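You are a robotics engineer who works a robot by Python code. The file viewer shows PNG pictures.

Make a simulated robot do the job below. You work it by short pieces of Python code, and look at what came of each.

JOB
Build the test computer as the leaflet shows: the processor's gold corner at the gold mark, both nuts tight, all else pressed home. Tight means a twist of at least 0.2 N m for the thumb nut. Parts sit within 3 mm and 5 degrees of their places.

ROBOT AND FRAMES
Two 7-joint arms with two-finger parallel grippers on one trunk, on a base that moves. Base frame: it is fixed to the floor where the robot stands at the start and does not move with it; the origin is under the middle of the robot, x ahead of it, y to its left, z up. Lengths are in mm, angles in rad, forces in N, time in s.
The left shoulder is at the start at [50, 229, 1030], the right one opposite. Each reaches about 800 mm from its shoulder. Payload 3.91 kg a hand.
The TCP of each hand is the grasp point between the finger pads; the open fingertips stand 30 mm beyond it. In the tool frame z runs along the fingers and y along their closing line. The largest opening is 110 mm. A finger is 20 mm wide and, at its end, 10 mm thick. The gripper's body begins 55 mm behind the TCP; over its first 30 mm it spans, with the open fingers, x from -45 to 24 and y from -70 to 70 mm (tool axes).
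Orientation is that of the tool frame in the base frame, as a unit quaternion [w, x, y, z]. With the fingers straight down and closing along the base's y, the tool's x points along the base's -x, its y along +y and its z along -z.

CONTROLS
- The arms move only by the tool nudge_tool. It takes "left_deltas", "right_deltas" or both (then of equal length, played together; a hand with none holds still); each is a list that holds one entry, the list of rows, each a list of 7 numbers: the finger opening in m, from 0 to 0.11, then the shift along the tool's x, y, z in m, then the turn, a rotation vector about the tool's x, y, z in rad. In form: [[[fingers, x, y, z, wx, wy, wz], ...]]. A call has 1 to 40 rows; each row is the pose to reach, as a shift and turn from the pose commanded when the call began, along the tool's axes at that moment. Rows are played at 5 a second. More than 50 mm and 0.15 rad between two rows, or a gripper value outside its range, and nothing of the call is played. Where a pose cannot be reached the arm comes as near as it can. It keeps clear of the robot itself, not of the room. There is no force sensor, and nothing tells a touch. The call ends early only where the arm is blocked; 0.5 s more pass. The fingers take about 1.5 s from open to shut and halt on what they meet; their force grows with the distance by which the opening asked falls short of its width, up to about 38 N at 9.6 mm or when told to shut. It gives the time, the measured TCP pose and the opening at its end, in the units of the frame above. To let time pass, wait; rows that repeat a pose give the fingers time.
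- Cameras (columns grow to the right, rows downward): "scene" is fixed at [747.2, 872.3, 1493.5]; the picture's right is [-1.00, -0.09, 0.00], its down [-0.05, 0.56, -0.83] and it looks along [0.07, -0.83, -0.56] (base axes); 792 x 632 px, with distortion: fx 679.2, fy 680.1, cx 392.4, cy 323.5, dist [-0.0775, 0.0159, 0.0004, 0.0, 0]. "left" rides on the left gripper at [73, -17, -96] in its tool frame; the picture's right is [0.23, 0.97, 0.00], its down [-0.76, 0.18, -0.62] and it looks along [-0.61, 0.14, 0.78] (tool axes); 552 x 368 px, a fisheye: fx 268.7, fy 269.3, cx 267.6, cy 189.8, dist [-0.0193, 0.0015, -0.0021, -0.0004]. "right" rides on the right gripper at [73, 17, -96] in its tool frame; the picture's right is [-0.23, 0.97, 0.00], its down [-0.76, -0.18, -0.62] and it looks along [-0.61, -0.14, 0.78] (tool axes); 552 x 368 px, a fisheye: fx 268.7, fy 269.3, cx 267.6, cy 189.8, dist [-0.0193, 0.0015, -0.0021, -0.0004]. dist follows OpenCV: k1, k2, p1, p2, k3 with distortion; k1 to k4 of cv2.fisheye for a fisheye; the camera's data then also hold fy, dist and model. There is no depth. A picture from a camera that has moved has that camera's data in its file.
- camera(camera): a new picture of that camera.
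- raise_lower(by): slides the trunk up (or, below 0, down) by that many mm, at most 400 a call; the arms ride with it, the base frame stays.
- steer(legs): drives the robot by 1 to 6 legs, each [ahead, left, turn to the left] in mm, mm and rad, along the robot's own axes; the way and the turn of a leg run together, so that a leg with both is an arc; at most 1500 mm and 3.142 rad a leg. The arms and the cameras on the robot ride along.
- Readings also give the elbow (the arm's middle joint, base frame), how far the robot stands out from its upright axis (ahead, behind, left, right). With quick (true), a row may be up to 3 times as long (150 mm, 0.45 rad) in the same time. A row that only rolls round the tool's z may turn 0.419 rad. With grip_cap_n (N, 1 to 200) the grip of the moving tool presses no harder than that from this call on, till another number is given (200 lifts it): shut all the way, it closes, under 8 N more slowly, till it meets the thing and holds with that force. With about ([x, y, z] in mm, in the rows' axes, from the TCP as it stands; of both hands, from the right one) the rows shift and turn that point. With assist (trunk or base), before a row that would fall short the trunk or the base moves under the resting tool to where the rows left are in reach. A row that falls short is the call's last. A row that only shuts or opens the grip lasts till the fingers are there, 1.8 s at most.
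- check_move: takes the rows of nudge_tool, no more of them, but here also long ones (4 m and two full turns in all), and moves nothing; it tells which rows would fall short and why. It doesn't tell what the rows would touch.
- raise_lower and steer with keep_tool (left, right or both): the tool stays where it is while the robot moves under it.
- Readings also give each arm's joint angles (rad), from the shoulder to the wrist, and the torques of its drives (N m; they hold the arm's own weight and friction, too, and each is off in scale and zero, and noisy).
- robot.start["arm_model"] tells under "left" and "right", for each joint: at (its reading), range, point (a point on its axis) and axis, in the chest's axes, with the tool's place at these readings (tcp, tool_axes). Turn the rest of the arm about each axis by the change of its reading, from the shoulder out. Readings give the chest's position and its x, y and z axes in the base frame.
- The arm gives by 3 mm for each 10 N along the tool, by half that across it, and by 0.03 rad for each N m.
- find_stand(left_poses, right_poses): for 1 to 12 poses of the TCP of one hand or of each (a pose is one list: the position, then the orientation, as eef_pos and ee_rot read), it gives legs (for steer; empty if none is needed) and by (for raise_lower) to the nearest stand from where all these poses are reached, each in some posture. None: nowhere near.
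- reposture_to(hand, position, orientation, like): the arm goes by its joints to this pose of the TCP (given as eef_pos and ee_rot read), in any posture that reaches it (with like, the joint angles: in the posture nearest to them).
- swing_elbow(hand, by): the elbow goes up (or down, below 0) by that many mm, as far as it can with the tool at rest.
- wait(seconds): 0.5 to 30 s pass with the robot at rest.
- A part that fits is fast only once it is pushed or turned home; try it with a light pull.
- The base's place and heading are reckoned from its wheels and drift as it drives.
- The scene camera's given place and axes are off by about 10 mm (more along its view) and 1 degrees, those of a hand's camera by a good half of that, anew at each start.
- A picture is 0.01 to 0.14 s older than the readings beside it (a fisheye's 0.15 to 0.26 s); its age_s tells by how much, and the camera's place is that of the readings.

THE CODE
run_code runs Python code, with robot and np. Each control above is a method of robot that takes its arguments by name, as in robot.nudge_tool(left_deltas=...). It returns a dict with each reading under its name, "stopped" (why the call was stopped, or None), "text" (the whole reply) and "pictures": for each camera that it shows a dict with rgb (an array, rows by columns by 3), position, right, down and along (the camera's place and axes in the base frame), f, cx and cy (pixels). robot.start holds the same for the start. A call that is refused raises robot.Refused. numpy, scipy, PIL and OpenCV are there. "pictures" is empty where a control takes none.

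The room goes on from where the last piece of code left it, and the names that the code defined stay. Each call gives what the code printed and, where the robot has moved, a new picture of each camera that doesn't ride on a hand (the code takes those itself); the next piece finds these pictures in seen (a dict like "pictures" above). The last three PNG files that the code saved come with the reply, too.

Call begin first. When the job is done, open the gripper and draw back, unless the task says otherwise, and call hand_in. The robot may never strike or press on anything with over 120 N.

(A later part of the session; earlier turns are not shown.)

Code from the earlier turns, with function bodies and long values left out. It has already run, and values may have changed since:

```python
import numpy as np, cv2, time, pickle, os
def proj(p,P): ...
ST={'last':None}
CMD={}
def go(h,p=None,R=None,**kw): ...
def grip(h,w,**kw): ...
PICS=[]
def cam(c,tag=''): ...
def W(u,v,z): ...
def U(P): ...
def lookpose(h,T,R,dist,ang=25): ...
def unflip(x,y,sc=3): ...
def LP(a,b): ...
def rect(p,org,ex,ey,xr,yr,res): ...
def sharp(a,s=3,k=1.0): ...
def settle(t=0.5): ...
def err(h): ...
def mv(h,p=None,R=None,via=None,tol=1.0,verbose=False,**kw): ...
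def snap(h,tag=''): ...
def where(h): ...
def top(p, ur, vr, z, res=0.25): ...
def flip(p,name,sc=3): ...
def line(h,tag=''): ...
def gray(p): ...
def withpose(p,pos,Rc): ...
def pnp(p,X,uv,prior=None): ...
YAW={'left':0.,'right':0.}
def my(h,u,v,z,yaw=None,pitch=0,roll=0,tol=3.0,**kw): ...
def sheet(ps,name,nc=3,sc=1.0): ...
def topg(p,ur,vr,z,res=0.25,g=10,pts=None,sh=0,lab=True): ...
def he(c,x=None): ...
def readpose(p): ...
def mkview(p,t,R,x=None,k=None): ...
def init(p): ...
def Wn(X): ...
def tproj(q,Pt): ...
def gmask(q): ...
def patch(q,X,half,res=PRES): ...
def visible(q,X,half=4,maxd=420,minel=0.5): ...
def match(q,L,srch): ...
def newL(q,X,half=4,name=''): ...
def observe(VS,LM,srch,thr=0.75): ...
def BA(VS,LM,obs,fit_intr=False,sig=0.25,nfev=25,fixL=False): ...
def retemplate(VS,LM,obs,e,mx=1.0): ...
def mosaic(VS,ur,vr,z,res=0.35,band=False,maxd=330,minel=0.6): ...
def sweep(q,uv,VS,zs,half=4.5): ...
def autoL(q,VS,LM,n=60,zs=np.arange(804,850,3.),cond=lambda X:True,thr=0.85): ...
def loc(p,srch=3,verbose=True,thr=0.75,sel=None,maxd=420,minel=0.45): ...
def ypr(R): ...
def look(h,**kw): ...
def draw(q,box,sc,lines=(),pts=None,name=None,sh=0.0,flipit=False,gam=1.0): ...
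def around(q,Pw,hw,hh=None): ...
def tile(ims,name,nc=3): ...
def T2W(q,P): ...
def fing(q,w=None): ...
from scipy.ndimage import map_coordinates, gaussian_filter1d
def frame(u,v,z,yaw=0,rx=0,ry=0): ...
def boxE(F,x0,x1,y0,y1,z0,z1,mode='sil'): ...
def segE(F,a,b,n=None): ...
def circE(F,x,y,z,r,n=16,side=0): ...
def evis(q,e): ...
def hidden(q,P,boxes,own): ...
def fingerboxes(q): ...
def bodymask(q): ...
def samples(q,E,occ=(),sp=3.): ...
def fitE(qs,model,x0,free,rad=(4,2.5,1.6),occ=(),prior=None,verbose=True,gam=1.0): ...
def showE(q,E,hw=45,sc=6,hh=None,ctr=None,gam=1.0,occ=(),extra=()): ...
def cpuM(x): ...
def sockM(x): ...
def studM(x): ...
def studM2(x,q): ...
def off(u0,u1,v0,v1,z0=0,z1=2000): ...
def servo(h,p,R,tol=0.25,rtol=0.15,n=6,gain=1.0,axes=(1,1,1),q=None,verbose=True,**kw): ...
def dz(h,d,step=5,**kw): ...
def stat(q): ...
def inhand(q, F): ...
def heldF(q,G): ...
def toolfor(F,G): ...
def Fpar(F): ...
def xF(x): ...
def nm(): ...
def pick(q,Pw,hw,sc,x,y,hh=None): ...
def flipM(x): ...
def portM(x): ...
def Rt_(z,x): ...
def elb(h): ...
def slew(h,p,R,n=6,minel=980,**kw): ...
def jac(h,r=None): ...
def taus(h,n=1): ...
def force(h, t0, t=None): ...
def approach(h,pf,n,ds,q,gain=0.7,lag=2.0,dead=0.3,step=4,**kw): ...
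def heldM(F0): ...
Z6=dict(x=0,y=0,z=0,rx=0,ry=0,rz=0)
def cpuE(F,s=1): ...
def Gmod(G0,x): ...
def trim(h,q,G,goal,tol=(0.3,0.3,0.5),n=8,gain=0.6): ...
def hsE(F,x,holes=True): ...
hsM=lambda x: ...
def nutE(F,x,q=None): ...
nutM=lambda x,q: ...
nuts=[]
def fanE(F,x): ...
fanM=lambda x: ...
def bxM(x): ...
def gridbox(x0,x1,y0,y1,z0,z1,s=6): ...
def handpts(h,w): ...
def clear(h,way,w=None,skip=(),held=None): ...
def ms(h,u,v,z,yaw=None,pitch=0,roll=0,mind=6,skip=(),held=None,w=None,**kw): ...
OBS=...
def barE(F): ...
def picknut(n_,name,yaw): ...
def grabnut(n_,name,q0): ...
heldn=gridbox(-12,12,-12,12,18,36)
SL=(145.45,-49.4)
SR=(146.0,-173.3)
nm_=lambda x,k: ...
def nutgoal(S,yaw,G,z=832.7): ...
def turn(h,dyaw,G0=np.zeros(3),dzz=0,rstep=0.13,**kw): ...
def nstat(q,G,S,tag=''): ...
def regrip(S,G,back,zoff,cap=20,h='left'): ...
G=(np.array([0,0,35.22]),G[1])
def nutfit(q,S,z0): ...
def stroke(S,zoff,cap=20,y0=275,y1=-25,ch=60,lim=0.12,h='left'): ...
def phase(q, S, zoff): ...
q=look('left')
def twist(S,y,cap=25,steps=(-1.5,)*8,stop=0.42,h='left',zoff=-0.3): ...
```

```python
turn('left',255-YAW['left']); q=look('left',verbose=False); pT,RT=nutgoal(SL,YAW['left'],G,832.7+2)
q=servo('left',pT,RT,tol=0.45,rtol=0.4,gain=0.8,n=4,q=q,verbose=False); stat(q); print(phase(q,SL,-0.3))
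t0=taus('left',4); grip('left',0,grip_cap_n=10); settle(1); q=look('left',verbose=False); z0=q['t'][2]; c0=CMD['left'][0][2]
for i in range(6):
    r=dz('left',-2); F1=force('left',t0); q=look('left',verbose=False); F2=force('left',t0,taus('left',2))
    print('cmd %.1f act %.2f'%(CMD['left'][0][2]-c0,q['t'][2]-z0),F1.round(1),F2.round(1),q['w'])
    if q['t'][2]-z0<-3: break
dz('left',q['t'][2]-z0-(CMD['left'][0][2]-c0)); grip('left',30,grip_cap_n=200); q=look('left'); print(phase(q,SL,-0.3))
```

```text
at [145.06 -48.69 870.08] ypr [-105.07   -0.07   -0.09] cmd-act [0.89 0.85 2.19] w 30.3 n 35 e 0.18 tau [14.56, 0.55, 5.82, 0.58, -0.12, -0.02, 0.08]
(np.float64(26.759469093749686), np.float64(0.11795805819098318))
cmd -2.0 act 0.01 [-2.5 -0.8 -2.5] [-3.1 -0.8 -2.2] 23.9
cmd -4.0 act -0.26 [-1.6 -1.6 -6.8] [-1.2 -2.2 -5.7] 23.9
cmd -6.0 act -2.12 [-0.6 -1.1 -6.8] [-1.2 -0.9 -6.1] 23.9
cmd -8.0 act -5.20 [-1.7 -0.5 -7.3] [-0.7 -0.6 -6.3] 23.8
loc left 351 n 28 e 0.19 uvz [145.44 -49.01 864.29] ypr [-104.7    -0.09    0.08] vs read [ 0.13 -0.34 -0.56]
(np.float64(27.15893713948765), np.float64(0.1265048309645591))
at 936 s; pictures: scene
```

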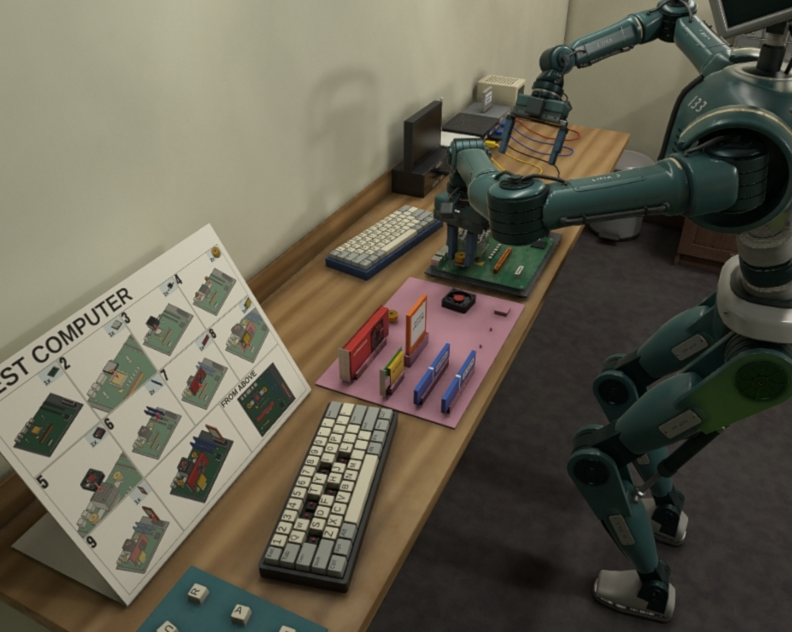

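```python
k=twist(SL,252,cap=200,steps=(-10,)*7,stop=0.6)
```

```text
at [145.58 -49.15 867.78] ypr [-108.14   -0.13    0.1 ] cmd-act [0.97 2.57 2.5 ] w 29.7 n 39 e 0.20 tau [15.15, 0.49, 6.04, 0.58, -0.19, -0.02, 0.1]
free tau7 0.069 phase (np.float64(27.10160360067871), np.float64(0.11887248662173315))
gripped 0.14 22.6
  yaw 242.0 act 242.15 twist [-0.19 -0.06 -0.07] w 22.2 phase 25.0
  yaw 232.0 act 232.03 twist [-0.31 -0.14 -0.18] w 22.2 phase 16.9
  yaw 222.0 act 222.07 twist [-0.27 -0.11 -0.19] w 22.2 phase 4.6
  yaw 212.0 act 212.22 twist [-0.3  -0.14 -0.08] w 22.2 phase 25.1
  yaw 202.0 act 202.38 twist [-0.29 -0.09 -0.22] w 22.5 phase 19.8
  yaw 192.0 act 192.26 twist [-0.35 -0.27 -0.16] w 22.5 phase 8.1
  yaw 182.0 act 182.38 twist [-0.38 -0.25 -0.19] w 22.5 phase 27.4
peak 0.31375000000000003 phase after (np.float64(27.295497051337325), np.float64(0.0768516431017343)) height -0.4498128515422195
at 960 s; pictures: scene
```

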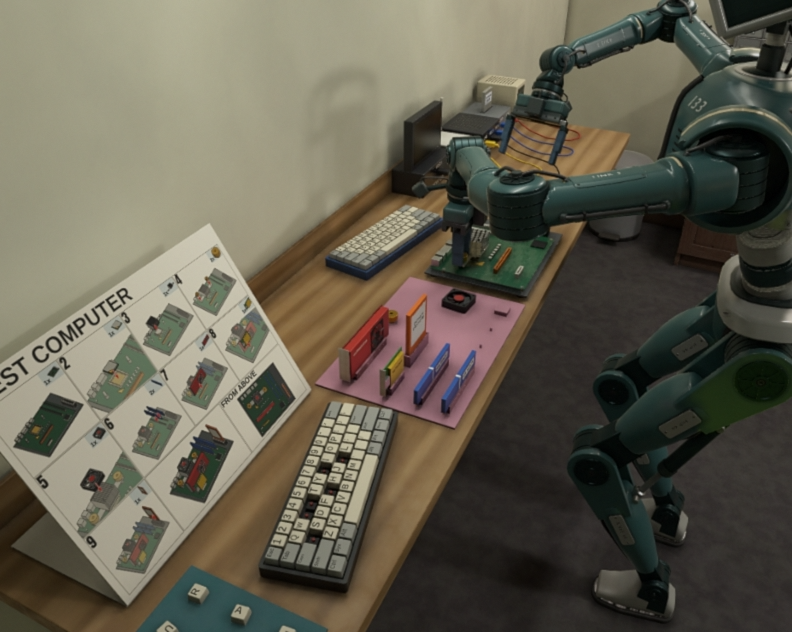

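```python
k=twist(SL,252,cap=200,steps=(-10,)*5,stop=0.37,zoff=-0.45)
```

```text
at [145.86 -49.09 867.65] ypr [-107.97    0.2     0.11] cmd-act [0.82 1.48 2.56] w 30.3 n 37 e 0.21 tau [14.9, 1.23, 6.21, 0.42, -0.12, -0.07, 0.05]
free tau7 0.049 phase (np.float64(26.752389562229), np.float64(0.1307043814961113))
gripped 0.04 23.9
  yaw 242.0 act 241.94 twist [-0.06 -0.04  0.01] w 23.5 phase 26.7
  yaw 232.0 act 231.71 twist [0.05 0.08 0.04] w 22.5 phase 27.1
  yaw 222.0 act 222.10 twist [-0.35 -0.21 -0.12] w 22.4 phase 22.8
  yaw 212.0 act 212.17 twist [-0.46 -0.24 -0.1 ] w 22.4 phase 12.3
  yaw 202.0 act 202.37 twist [-0.21 -0.13 -0.1 ] w 22.5 phase 1.1
peak 0.34875 phase after (np.float64(1.5489494379927413), np.float64(0.19134489455517334)) height -0.3302437686185158
at 984 s; pictures: scene
```

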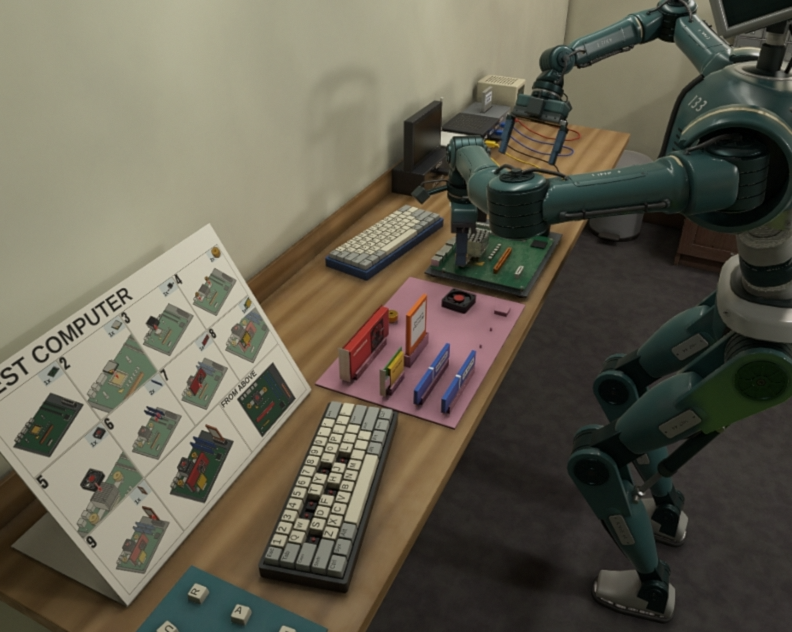

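```python
dz('left',45,step=10); OBS['nutL']=(133,158,-62,-37,800,850)
q0=picknut(nuts[1],'nut2',90)
n2=fitE([q0],nutM,nuts[1],['u','v'],rad=(2,1.5))
tile([showE(q0,nutE(xF(nuts[1]),nuts[1],q0),60,7,extra=fing(q0))],nm(),1)
```

```text
[(('finger', 'hs'), 17.7), (('finger', 'nutL'), 35.2), (('finger', 'studL'), 39.9)]
[(('finger', 'gpu'), 47.2), (('finger', 'ssd'), 49.4), (('finger', 'kbd'), 73.1)]
[(('body', 'ssd'), 12.1), (('finger', 'nut2'), 14.0), (('finger', 'desk'), 30.0)]
  servo 0 n 5 e 0.42 err [-1.25 -0.59 -3.47] rot [ 0.02 -0.17  0.07]
  few landmarks
[(('body', 'ssd'), 1.2), (('finger', 'desk'), 6.3), (('body', 'gpu'), 22.3)]
  d 8.0 at 8.05 lag 0.05 lat [ 1.27 -1.18  0.  ] F [-1.5  1.1  1.4] w 36.3 n 3 e 9.00 ypr [89.94  0.02  0.21]
  d 2.0 at 1.21 lag -0.79 lat [ 0.65 -0.55  0.  ] F [-2.2  1.3  1. ] w 36.3 n 3 e 0.32 ypr [89.92 -0.04  0.23]
  d 0.0 at -1.29 lag -1.29 lat [ 0.62 -0.24  0.  ] F [-0.7  0.6  0.4] w 36.3 n 4 e 0.34 ypr [89.95 -0.02  0.24]
  at [197.79 162.11 840.01] ypr [89.95 -0.02  0.24] cmd-act [-2.85  1.04  1.53] w 36.3 n 4 e 0.34 tau [14.91, 1.57, 5.83, -0.12, -0.13, -0.09, 0.08]
fit n 30 med 0.18 u=197.04(0.12) v=162.20(0.14)
at 999 s; pictures: scene, p032.png
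```

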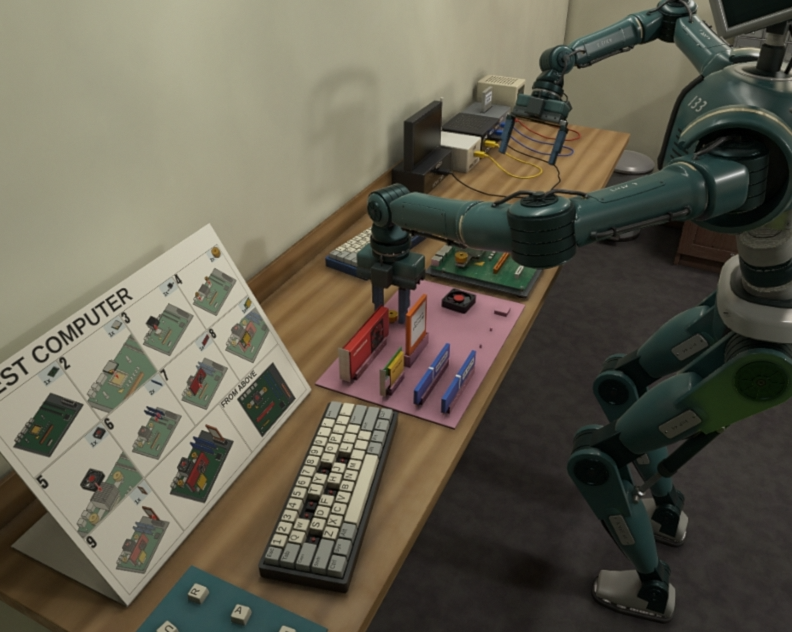

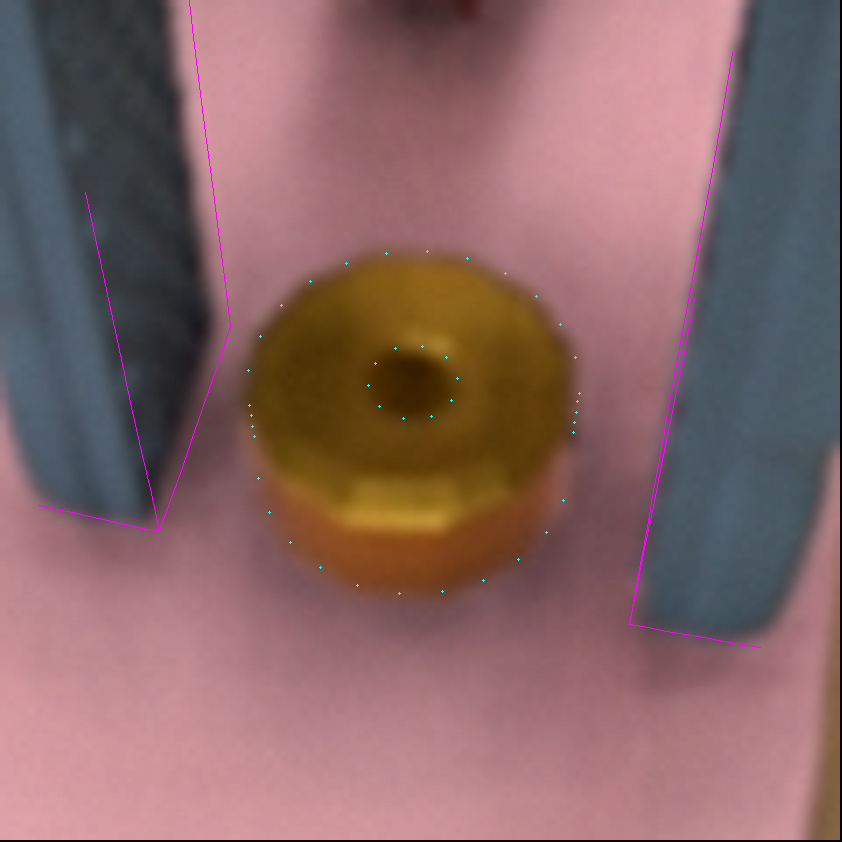

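```python
G,qg,q1=grabnut(n2,'nut2',q0)
print(ms('left',160,60,940,120,held=heldn,step=15)); print(ms('left',146,-173,940,255,held=heldn,step=15)); print(ms('left',SR[0],SR[1],895,255,held=heldn,step=12))
q=look('left'); where('left')
xs=[fitE([k],nm_,Z6,['x','y'],rad=(2,1.5)) for k in (qg,q1,q)]
print(G[0])
tile([showE(k,nutE(heldF(k,G),nuts[0],k),45,7) for k in (qg,q1,q)],nm(),3)
```

```text
loc left 379 n 2 e 0.94 uvz [198.23 162.12 840.42] ypr [89.95 -0.01  0.25] vs read [-0.24  0.04 -0.12]
  at [198.23 162.12 840.42] ypr [89.95 -0.01  0.25] cmd-act [-3.29  1.03  1.11] w 24.1 n 2 e 0.94 tau [14.85, 1.91, 5.96, -0.07, -0.11, -0.03, 0.06]
loc left 380 n 9 e 0.24 uvz [197.53 163.06 936.23] ypr [89.89 -0.01  0.21] vs read [-0.75 -0.33  0.09]
[(('held', 'gpu'), 42.2), (('finger', 'gpu'), 47.7), (('finger', 'ssd'), 52.8)]
[(('held', 'hs'), 34.0), (('finger', 'hs'), 40.0), (('held', 'nutL'), 54.0)]
[(('held', 'studR'), 13.0), (('finger', 'hs'), 18.9), (('held', 'hs'), 19.6)]
loc left 381 n 65 e 0.13 uvz [ 146.84 -171.9   894.89] ypr [-104.94   -0.16    0.19] vs read [ 0.23 -0.13  0.03]
left uvz [ 146.47 -172.26  894.8 ] err [-0.47 -1.04  0.2 ] rerr [-0.09  0.24 -0.09] w 24.1 q [1.482, 0.218, -1.595, 1.4, -1.655, 1.513, 2.494] tau [16.26, -0.8, 6.15, 0.27, -0.09, -0.04, 0.02]
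fit n 19 med 0.27 x=-0.24(0.17) y=-0.11(0.22)
fit n 20 med 0.32 x=0.02(0.18) y=-0.02(0.22)
fit n 20 med 0.13 x=-0.00(0.14) y=-0.07(0.18)
[-0.1   0.   35.01]
at 1015 s; pictures: scene, p033.png
```

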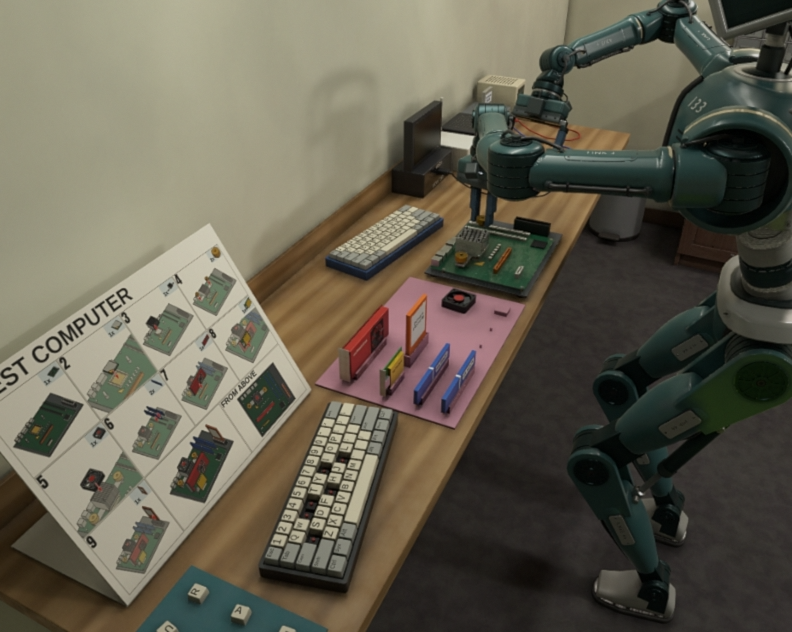

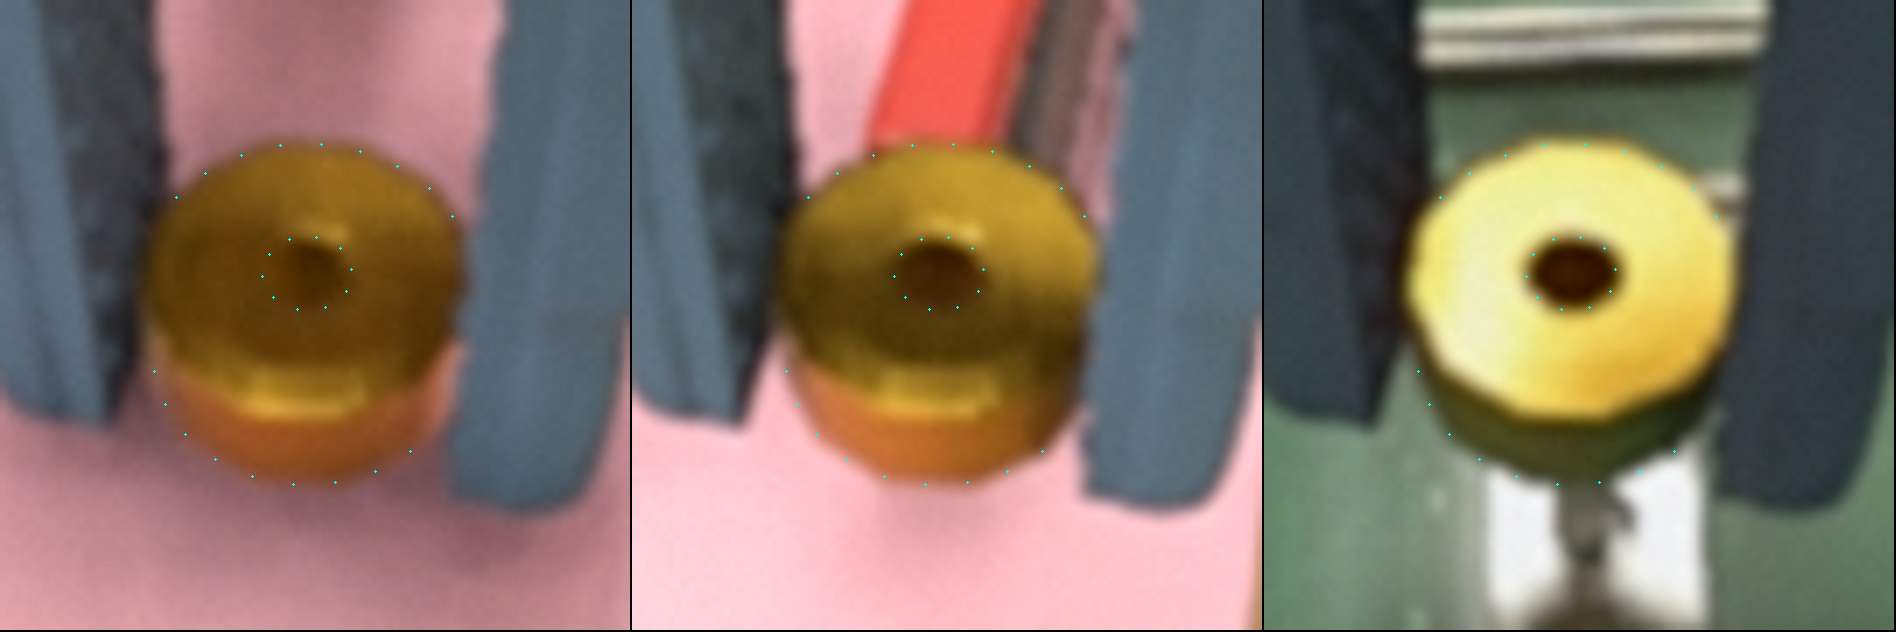

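```python
G=(np.array([-0.1,0,35.1]),G[1])
pT,RT=nutgoal(SR,255,G)
go('left',CMD['left'][0]+(pT+[0,0,19]-q['t']),RT,step=6)
q=servo('left',pT+[0,0,17],RT,tol=0.45,rtol=0.35,gain=0.8,n=4)
q=approach('left',pT,[0,0,1],[14,12,10,8,6,4,2.5,1,-0.5],q,lag=2.0,dead=0.25)
hgt=U(heldF(q,G)[0])[2]-832.7; print('rests at',hgt); assert hgt<5.5
dz('left',0.5)
for i in range(5):
    r=turn('left',-60,G[0]); q=look('left',verbose=False); t7,zz=nstat(q,G,SR)
    if r.get('stopped') or abs(t7)>0.35: break
tile([showE(q,nutE(heldF(q,G),nuts[0],q),70,7)],nm(),1)
```

```text
servo 0 n 66 e 0.15 err [-0.52  0.89 -1.29] rot [-0.12  0.24 -0.05]
  servo 1 n 67 e 0.14 err [-0.13 -0.11 -0.01] rot [-0.13  0.23 -0.05]
  d 14.0 at 13.73 lag -0.27 lat [0.67 1.52 0.  ] F [0.1 0.9 0.4] w 24.1 n 67 e 0.16 ypr [-104.96   -0.18    0.16]
  d 12.0 at 11.28 lag -0.72 lat [0.02 0.67 0.  ] F [-0.8  0.8  1.2] w 24.1 n 66 e 0.14 ypr [-104.96   -0.18    0.17]
  d 10.0 at 9.12 lag -0.88 lat [-0.12  0.53  0.  ] F [-1.3  0.8  1.7] w 24.1 n 65 e 0.14 ypr [-104.97   -0.17    0.18]
  d 8.0 at 7.44 lag -0.56 lat [-0.44  0.24  0.  ] F [-1.1  0.7  1.1] w 24.1 n 62 e 0.16 ypr [-104.95    0.12   -0.16]
  d 6.0 at 5.85 lag -0.15 lat [-0.32  0.22  0.  ] F [ 0.1 -0.5  0.1] w 24.1 n 61 e 0.15 ypr [-104.93    0.11   -0.13]
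  d 4.0 at 4.53 lag 0.53 lat [0.07 0.21 0.  ] F [-2.9  0.9 -0.2] w 24.1 n 60 e 0.14 ypr [-104.95    0.07   -0.12]
  d 2.5 at 4.51 lag 2.01 lat [0.11 0.19 0.  ] F [-0.9 -0.4 -4.2] w 24.1 n 60 e 0.14 ypr [-104.94    0.08   -0.13]
  contact
rests at 4.5093692245065995
 yaw 195 nut [0.13 0.07 4.38] cmd-act [-1.28 -2.71 -0.32] yawlag 0.01 tau7 0.040 tau [14.9 -0.3  5.9  1.   0.4  0.1] q7 1.442 w 24.1 n 30
 yaw 135 nut [ 0.11 -0.04  4.3 ] cmd-act [-1.41 -2.78 -0.24] yawlag -0.12 tau7 0.060 tau [14.3  0.3  5.3  0.4  0.1 -0.1] q7 0.396 w 24.1 n 20
 yaw 75 nut [ 0.04 -0.03  3.95] cmd-act [-1.34 -2.75  0.11] yawlag 0.22 tau7 0.060 tau [16.7  1.7  5.9 -0.8 -0.7 -0.1] q7 -0.651 w 24.1 n 61
 yaw 15 nut [ 0.04 -0.01  3.79] cmd-act [-1.42 -2.77  0.27] yawlag -0.07 tau7 0.050 tau [16.4  2.   5.9 -1.1 -0.7 -0.1] q7 -1.695 w 24.1 n 38
 yaw -45 nut [ 0.14 -0.15  3.4 ] cmd-act [-1.44 -2.44  0.66] yawlag 0.01 tau7 0.053 tau [16.2 -0.1  6.6 -0.4 -0.3 -0.6] q7 -2.745 w 23.9 n 32
at 1043 s; pictures: scene, p034.png
```

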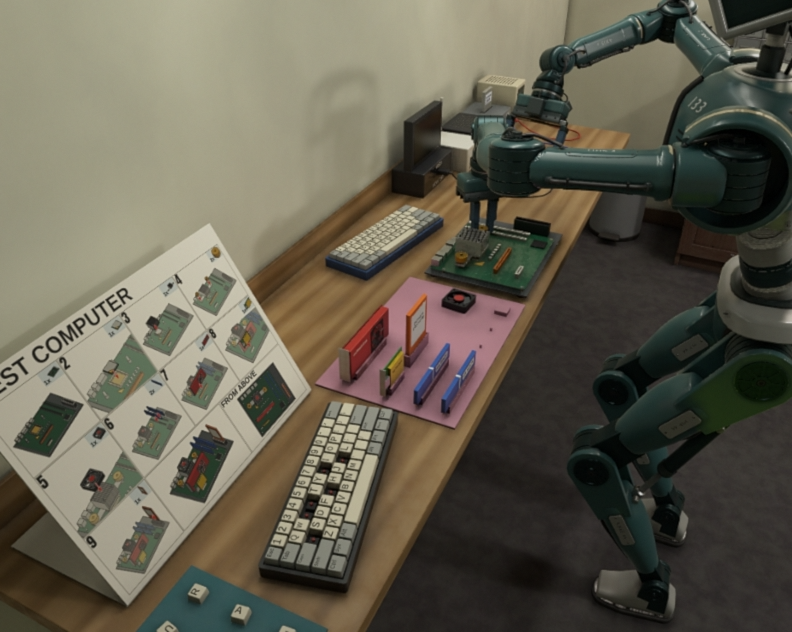

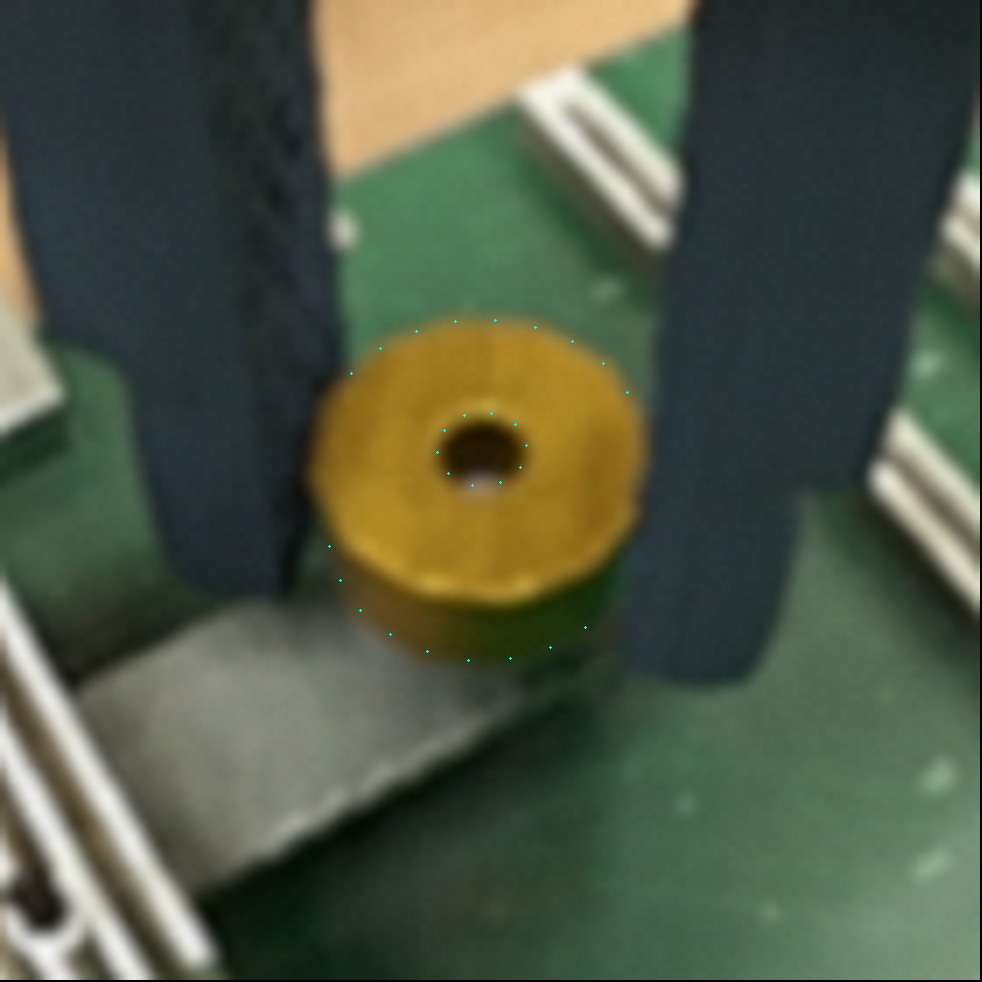

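```python
import inspect
zoff,tight,q0,q=stroke(SR,3.5,y0=255,y1=-45)
print(zoff,tight)
if not tight:
    zoff,tight,q0,q=stroke(SR,zoff-0.8,y0=255,y1=-45)
    print(zoff,tight)
from PIL import Image
n_=nm(); Image.fromarray(q['rgb']).resize((1104,736)).save(n_); print(n_)
```

```text
nut height 3.17 free cmd-act [-2.13 -1.53  0.41]
 yaw 195 nut [0.06 0.04 3.26] cmd-act [-1.84 -1.77 -0.04] yawlag -0.05 tau7 0.047 tau [14.6  0.9  4.6  0.3 -0.   0.6] q7 1.442 w 24.2 n 28
 yaw 135 nut [-0.5   0.63  2.61] cmd-act [-1.34 -2.27  0.44] yawlag 0.17 tau7 0.060 tau [16.5  1.6  5.8 -0.8 -0.7  0. ] q7 0.393 w 22.7 n 19
 yaw 75 nut [0.25 0.91 2.33] cmd-act [-1.89 -2.58  0.55] yawlag -0.31 tau7 0.103 tau [16.   0.6  5.9  0.  -0.1  0. ] q7 -0.641 w 22.7 n 62
 yaw 15 nut [0.93 0.16 2.18] cmd-act [-2.48 -1.89  0.53] yawlag 0.13 tau7 0.080 tau [15.5  1.1  5.3 -1.1 -0.5 -0.1] q7 -1.698 w 22.7 n 38
 yaw -45 nut [ 0.63 -0.59  1.97] cmd-act [-2.29 -1.33  0.58] yawlag 0.02 tau7 0.037 tau [15.3  1.   5.4 -0.1  0.   0.6] q7 -2.745 w 22.7 n 30
3.173255281991487 False
nut height 2.35 free cmd-act [-1.1  -2.46  0.82]
 yaw 195 nut [0.16 0.11 2.79] cmd-act [-1.82 -2.09  0.09] yawlag 0.25 tau7 0.087 tau [14.7  0.3  5.3  0.4 -0.1 -0.1] q7 1.433 w 23.8 n 29
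 yaw 135 nut [ 0.12 -0.09  2.68] cmd-act [-1.58 -1.91  0.03] yawlag 0.16 tau7 0.050 tau [14.3  0.8  4.8  0.3  0.   0.4] q7 0.391 w 23.8 n 20
 yaw 75 nut [0.02 0.03 2.31] cmd-act [-1.54 -2.11  0.23] yawlag -0.14 tau7 0.017 tau [16.   2.1  5.4 -0.5 -0.4  0.5] q7 -0.651 w 23.8 n 62
 yaw 15 nut [ 0.04 -0.03  2.11] cmd-act [-1.47 -2.11  0.27] yawlag 0.04 tau7 0.040 tau [15.8  1.9  5.4 -0.7 -0.4  0.5] q7 -1.698 w 23.8 n 39
 yaw -45 nut [-0.02  0.02  1.73] cmd-act [-1.3  -2.22  0.48] yawlag -0.17 tau7 0.083 tau [15.8  0.3  6.  -0.  -0.1 -0.1] q7 -2.738 w 23.7 n 31
2.3455420323136877 False
p035.png
at 1112 s; pictures: scene, p035.png
```

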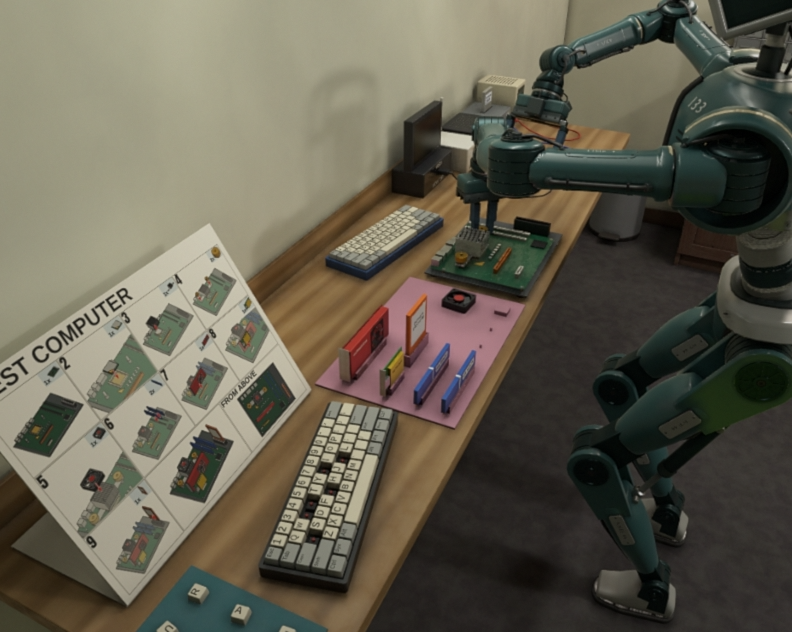

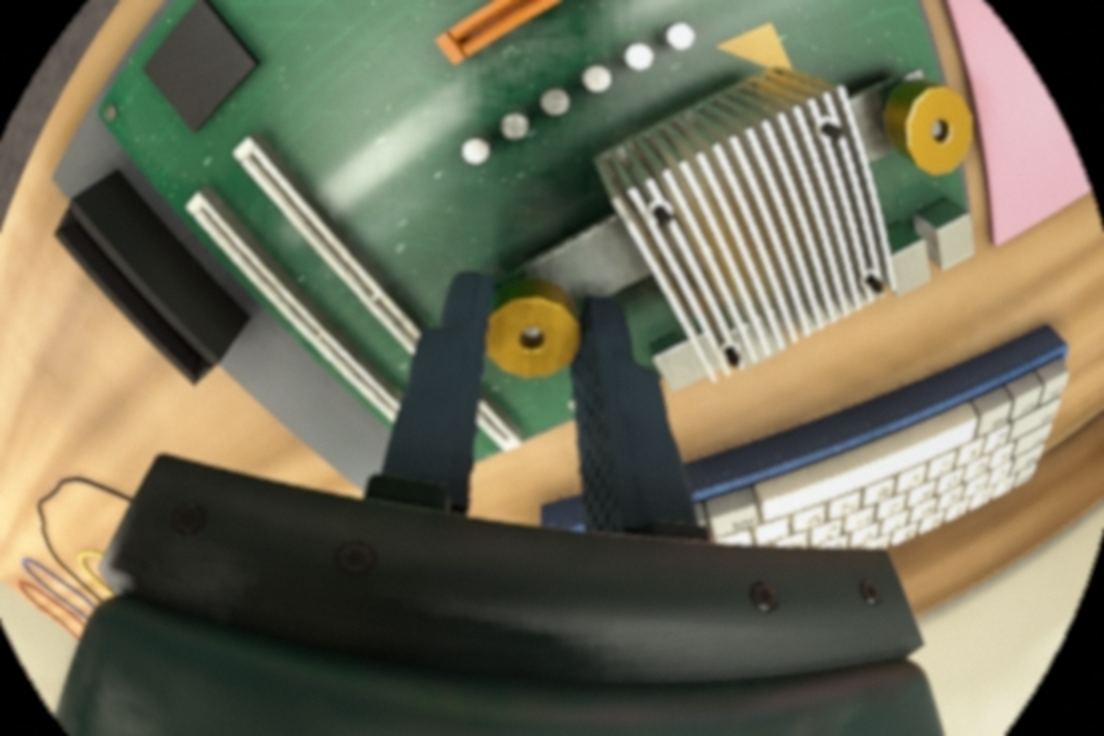

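```python
for i in range(3):
    zoff,tight,q0,q=stroke(SR,zoff-0.8,y0=255,y1=-45)
    print(zoff,tight)
    if tight or zoff<0.3: break
n_=nm(); Image.fromarray(q['rgb']).resize((1104,736)).save(n_); print(n_)
```

```text
nut height 1.45 free cmd-act [-1.72 -2.04  1.64]
 yaw 195 nut [-0.04  0.06  1.17] cmd-act [-1.84 -2.26  1.01] yawlag -0.02 tau7 0.133 tau [15.9  0.1  6.   0.1 -0.2 -0. ] q7 1.442 w 24.0 n 25
 yaw 135 nut [-0.92  0.99  0.89] cmd-act [-1.   -3.12  1.12] yawlag -0.18 tau7 0.043 tau [18.9  0.6  7.9 -0.7 -0.7 -0.5] q7 0.398 w 22.8 n 19
 yaw 75 nut [0.39 1.39 0.71] cmd-act [-2.27 -3.5   1.14] yawlag 0.05 tau7 -0.003 tau [17.9 -0.2  7.6 -0.3 -0.3 -0.6] q7 -0.658 w 22.8 n 61
 yaw 15 nut [1.34 0.33 0.65] cmd-act [-3.1  -2.59  1.03] yawlag -0.28 tau7 0.047 tau [17.4  0.6  7.  -0.1 -0.2 -0.1] q7 -1.696 w 22.8 n 38
 yaw -45 nut [ 0.78 -0.87  0.53] cmd-act [-2.58 -1.65  0.98] yawlag -0.25 tau7 -0.050 tau [15.6 -0.1  5.8  1.2  0.4  0.4] q7 -2.747 w 22.8 n 30
1.445882227722791 False
nut height 0.69 free cmd-act [-2.04 -1.74  0.66]
 yaw 195 nut [-0.52 -0.13 -0.39] cmd-act [-1.35 -2.02  1.03] yawlag -0.31 tau7 0.013 tau [15.8  0.2  6.   0.3 -0.2 -0.1] q7 1.449 w 22.5 n 23
 yaw 135 nut [-0.3   0.34 -0.38] cmd-act [-1.53 -2.68  0.86] yawlag -0.07 tau7 0.133 tau [16.7  1.4  5.9 -0.7 -0.7 -0.1] q7 0.398 w 23.2 n 19
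 yaw 75 nut [ 0.12  0.16 -0.54] cmd-act [-1.94 -2.42  0.86] yawlag -0.14 tau7 -0.040 tau [16.9  1.7  6.2 -0.8 -0.8 -0.1] q7 -0.653 w 22.9 n 59
 yaw 15 nut [ 0.68  0.12 -0.44] cmd-act [-2.47 -2.41  0.58] yawlag -0.23 tau7 -0.017 tau [15.   0.7  5.5 -0.1 -0.2 -0.2] q7 -1.696 w 23.9 n 37
 yaw -45 nut [ 0.78 -0.79 -1.12] cmd-act [-2.8  -1.54  1.1 ] yawlag -0.05 tau7 0.050 tau [15.8  0.5  6.2 -0.2 -0.1 -0.1] q7 -2.754 w 23.9 n 30
0.6854642362776531 False
nut height 0.54 free cmd-act [-1.83 -1.07  1.9 ]
 yaw 195 nut [-0.49 -0.04 -0.97] cmd-act [-1.63 -1.9   1.67] yawlag 0.09 tau7 -0.040 tau [15.8  0.1  5.9  0.1 -0.2 -0. ] q7 1.44 w 22.5 n 23
 yaw 135 nut [-0.71  0.83 -0.78] cmd-act [-1.14 -2.51  1.31] yawlag -0.38 tau7 -0.003 tau [16.   0.3  6.1  0.1 -0.2 -0.1] q7 0.408 w 23.3 n 19
 yaw 75 nut [ 0.21  0.67 -1.17] cmd-act [-2.1  -2.53  1.53] yawlag -0.06 tau7 0.033 tau [16.   0.2  6.1 -0.1 -0.2 -0.1] q7 -0.649 w 23.9 n 59
 yaw 15 nut [ 0.34 -0.   -1.35] cmd-act [-2.13 -2.14  1.55] yawlag -0.00 tau7 0.140 tau [15.8  0.8  6.1  0.  -0.1  0. ] q7 -1.695 w 23.2 n 38
 yaw -45 nut [ 0.5  -0.57 -1.54] cmd-act [-2.51 -1.62  1.57] yawlag -0.34 tau7 -0.017 tau [15.8  0.5  6.2 -0.  -0.1 -0.1] q7 -2.744 w 23.1 n 28
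0.5352942126997959 False
p036.png
at 1212 s; pictures: scene, p036.png
```

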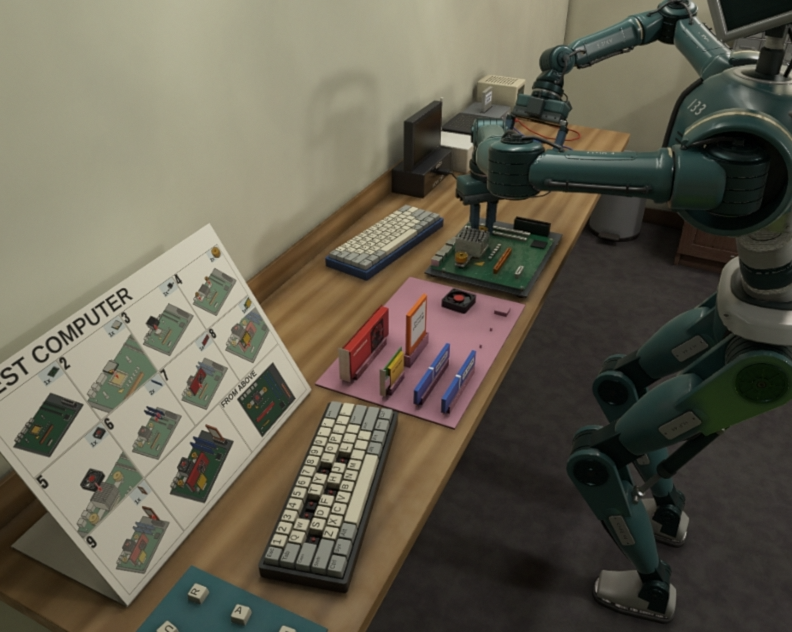

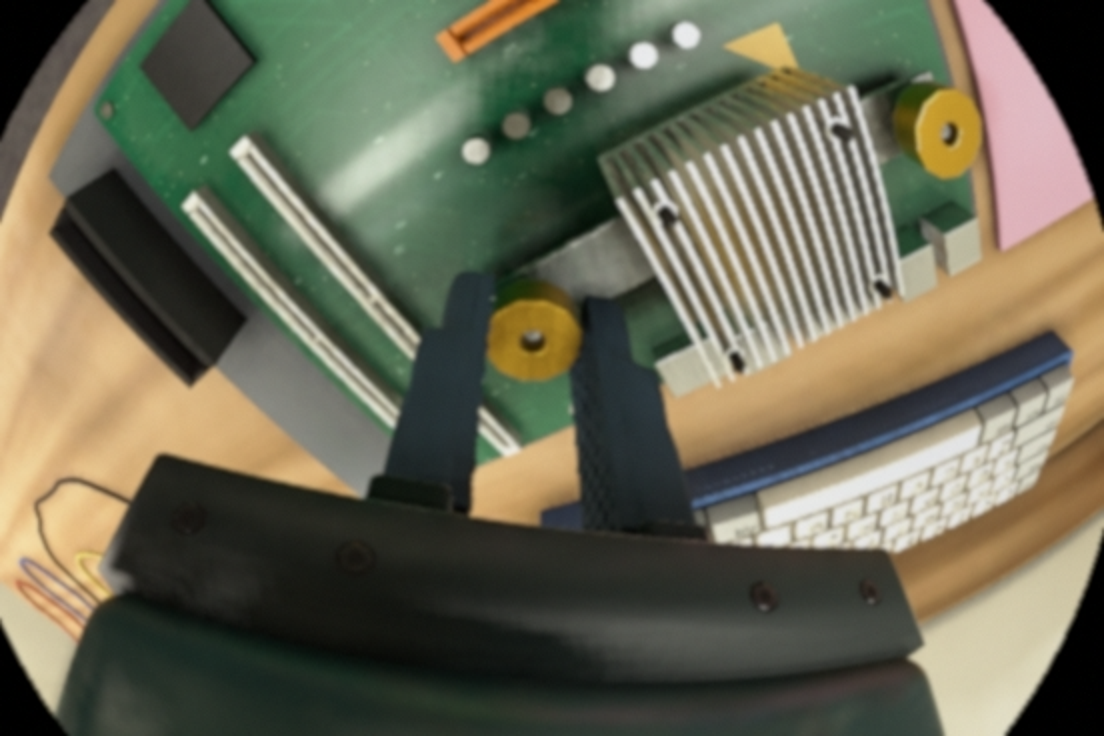

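```python
grip('left',30,grip_cap_n=200)
k=twist(SR,250,cap=200,steps=(-10,)*7,stop=0.37,zoff=0.4)
```

```text
at [ 146.23 -173.34  867.79] ypr [-110.     -0.      0.17] cmd-act [-2.21 -1.91  2.27] w 29.8 n 54 e 0.15 tau [15.9, 0.83, 6.46, 0.27, -0.13, -0.04, 0.08]
free tau7 0.075 phase (np.float64(13.656124174023939), np.float64(0.10779575165387761))
gripped 0.05000000000000001 23.7
  yaw 240.0 act 239.70 twist [ 0.07 -0.    0.08] w 23.2 phase 12.6
  yaw 230.0 act 230.15 twist [-0.32 -0.17 -0.12] w 22.3 phase 14.9
  yaw 220.0 act 220.02 twist [-0.33 -0.13 -0.12] w 22.2 phase 6.2
  yaw 210.0 act 209.93 twist [-0.38 -0.24 -0.1 ] w 22.3 phase 25.2
  yaw 200.0 act 200.06 twist [-0.44 -0.23 -0.08] w 22.3 phase 16.1
  yaw 190.0 act 190.00 twist [-0.42 -0.22 -0.15] w 22.3 phase 4.6
  yaw 180.0 act 179.97 twist [-0.38 -0.28 -0.19] w 22.3 phase 24.0
peak 0.33999999999999997 phase after (np.float64(20.478054318177453), np.float64(0.11302671462620123)) height 0.7634834571604188
at 1244 s; pictures: scene
```

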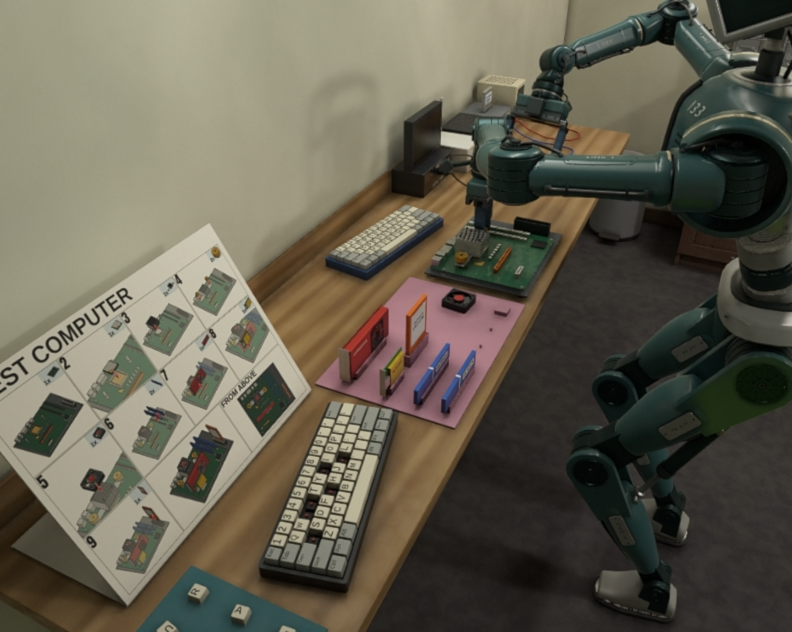

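```python
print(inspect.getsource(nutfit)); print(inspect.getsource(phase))
k=look('left',verbose=False)
print('SR',nutfit(k,SR,833.2),'SL',nutfit(k,SL,832.5))
qr=look('right')
print('right cam SR',nutfit(qr,SR,833.2),'SL',nutfit(qr,SL,832.5))
n_=nm(); Image.fromarray(qr['rgb']).resize((1656,1104),Image.LANCZOS).save(n_); print(n_)
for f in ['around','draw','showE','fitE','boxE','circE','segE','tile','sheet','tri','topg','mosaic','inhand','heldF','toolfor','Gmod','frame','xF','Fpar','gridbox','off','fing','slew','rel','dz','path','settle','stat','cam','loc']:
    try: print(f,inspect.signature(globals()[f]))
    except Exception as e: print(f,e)
```

```text
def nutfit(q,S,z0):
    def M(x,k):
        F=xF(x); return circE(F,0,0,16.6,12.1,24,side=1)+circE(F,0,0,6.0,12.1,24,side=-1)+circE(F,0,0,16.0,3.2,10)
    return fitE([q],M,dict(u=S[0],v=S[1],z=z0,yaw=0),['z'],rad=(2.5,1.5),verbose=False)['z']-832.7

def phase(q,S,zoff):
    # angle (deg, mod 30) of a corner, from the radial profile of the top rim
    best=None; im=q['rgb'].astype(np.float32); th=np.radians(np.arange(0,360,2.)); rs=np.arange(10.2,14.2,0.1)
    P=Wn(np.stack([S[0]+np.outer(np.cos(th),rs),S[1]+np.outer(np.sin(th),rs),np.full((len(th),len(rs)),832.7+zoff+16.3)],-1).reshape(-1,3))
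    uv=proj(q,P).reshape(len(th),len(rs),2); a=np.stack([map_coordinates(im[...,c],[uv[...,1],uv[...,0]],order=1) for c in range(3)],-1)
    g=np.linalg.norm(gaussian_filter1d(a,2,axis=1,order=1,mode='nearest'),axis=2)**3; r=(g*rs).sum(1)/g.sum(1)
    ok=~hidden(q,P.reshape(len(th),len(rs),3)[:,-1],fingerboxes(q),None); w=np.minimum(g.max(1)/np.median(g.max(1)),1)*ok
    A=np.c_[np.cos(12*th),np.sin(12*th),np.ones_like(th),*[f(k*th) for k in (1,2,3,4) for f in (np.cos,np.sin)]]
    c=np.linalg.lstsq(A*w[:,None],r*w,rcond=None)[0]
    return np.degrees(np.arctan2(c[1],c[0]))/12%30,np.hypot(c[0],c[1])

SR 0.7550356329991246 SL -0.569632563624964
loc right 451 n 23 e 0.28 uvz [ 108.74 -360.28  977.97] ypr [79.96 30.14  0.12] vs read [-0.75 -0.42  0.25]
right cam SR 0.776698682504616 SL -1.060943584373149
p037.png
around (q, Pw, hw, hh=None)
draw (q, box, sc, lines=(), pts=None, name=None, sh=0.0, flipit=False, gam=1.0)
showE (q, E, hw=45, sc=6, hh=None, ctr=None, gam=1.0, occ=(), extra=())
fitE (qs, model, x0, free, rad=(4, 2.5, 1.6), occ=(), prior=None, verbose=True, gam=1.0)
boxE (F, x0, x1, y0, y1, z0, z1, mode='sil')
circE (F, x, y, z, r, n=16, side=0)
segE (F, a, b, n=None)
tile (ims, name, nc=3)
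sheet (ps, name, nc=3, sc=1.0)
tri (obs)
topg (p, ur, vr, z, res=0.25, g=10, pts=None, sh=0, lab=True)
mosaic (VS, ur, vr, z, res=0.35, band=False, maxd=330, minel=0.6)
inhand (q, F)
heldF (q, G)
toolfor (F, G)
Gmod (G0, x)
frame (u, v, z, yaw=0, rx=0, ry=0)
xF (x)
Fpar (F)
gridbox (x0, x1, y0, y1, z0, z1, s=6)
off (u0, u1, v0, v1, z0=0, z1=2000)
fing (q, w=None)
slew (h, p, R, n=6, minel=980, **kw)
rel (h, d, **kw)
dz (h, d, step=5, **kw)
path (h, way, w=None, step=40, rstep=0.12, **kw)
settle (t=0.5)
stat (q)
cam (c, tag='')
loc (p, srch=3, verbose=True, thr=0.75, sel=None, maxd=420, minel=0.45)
at 1245 s; pictures: scene, p037.png
```

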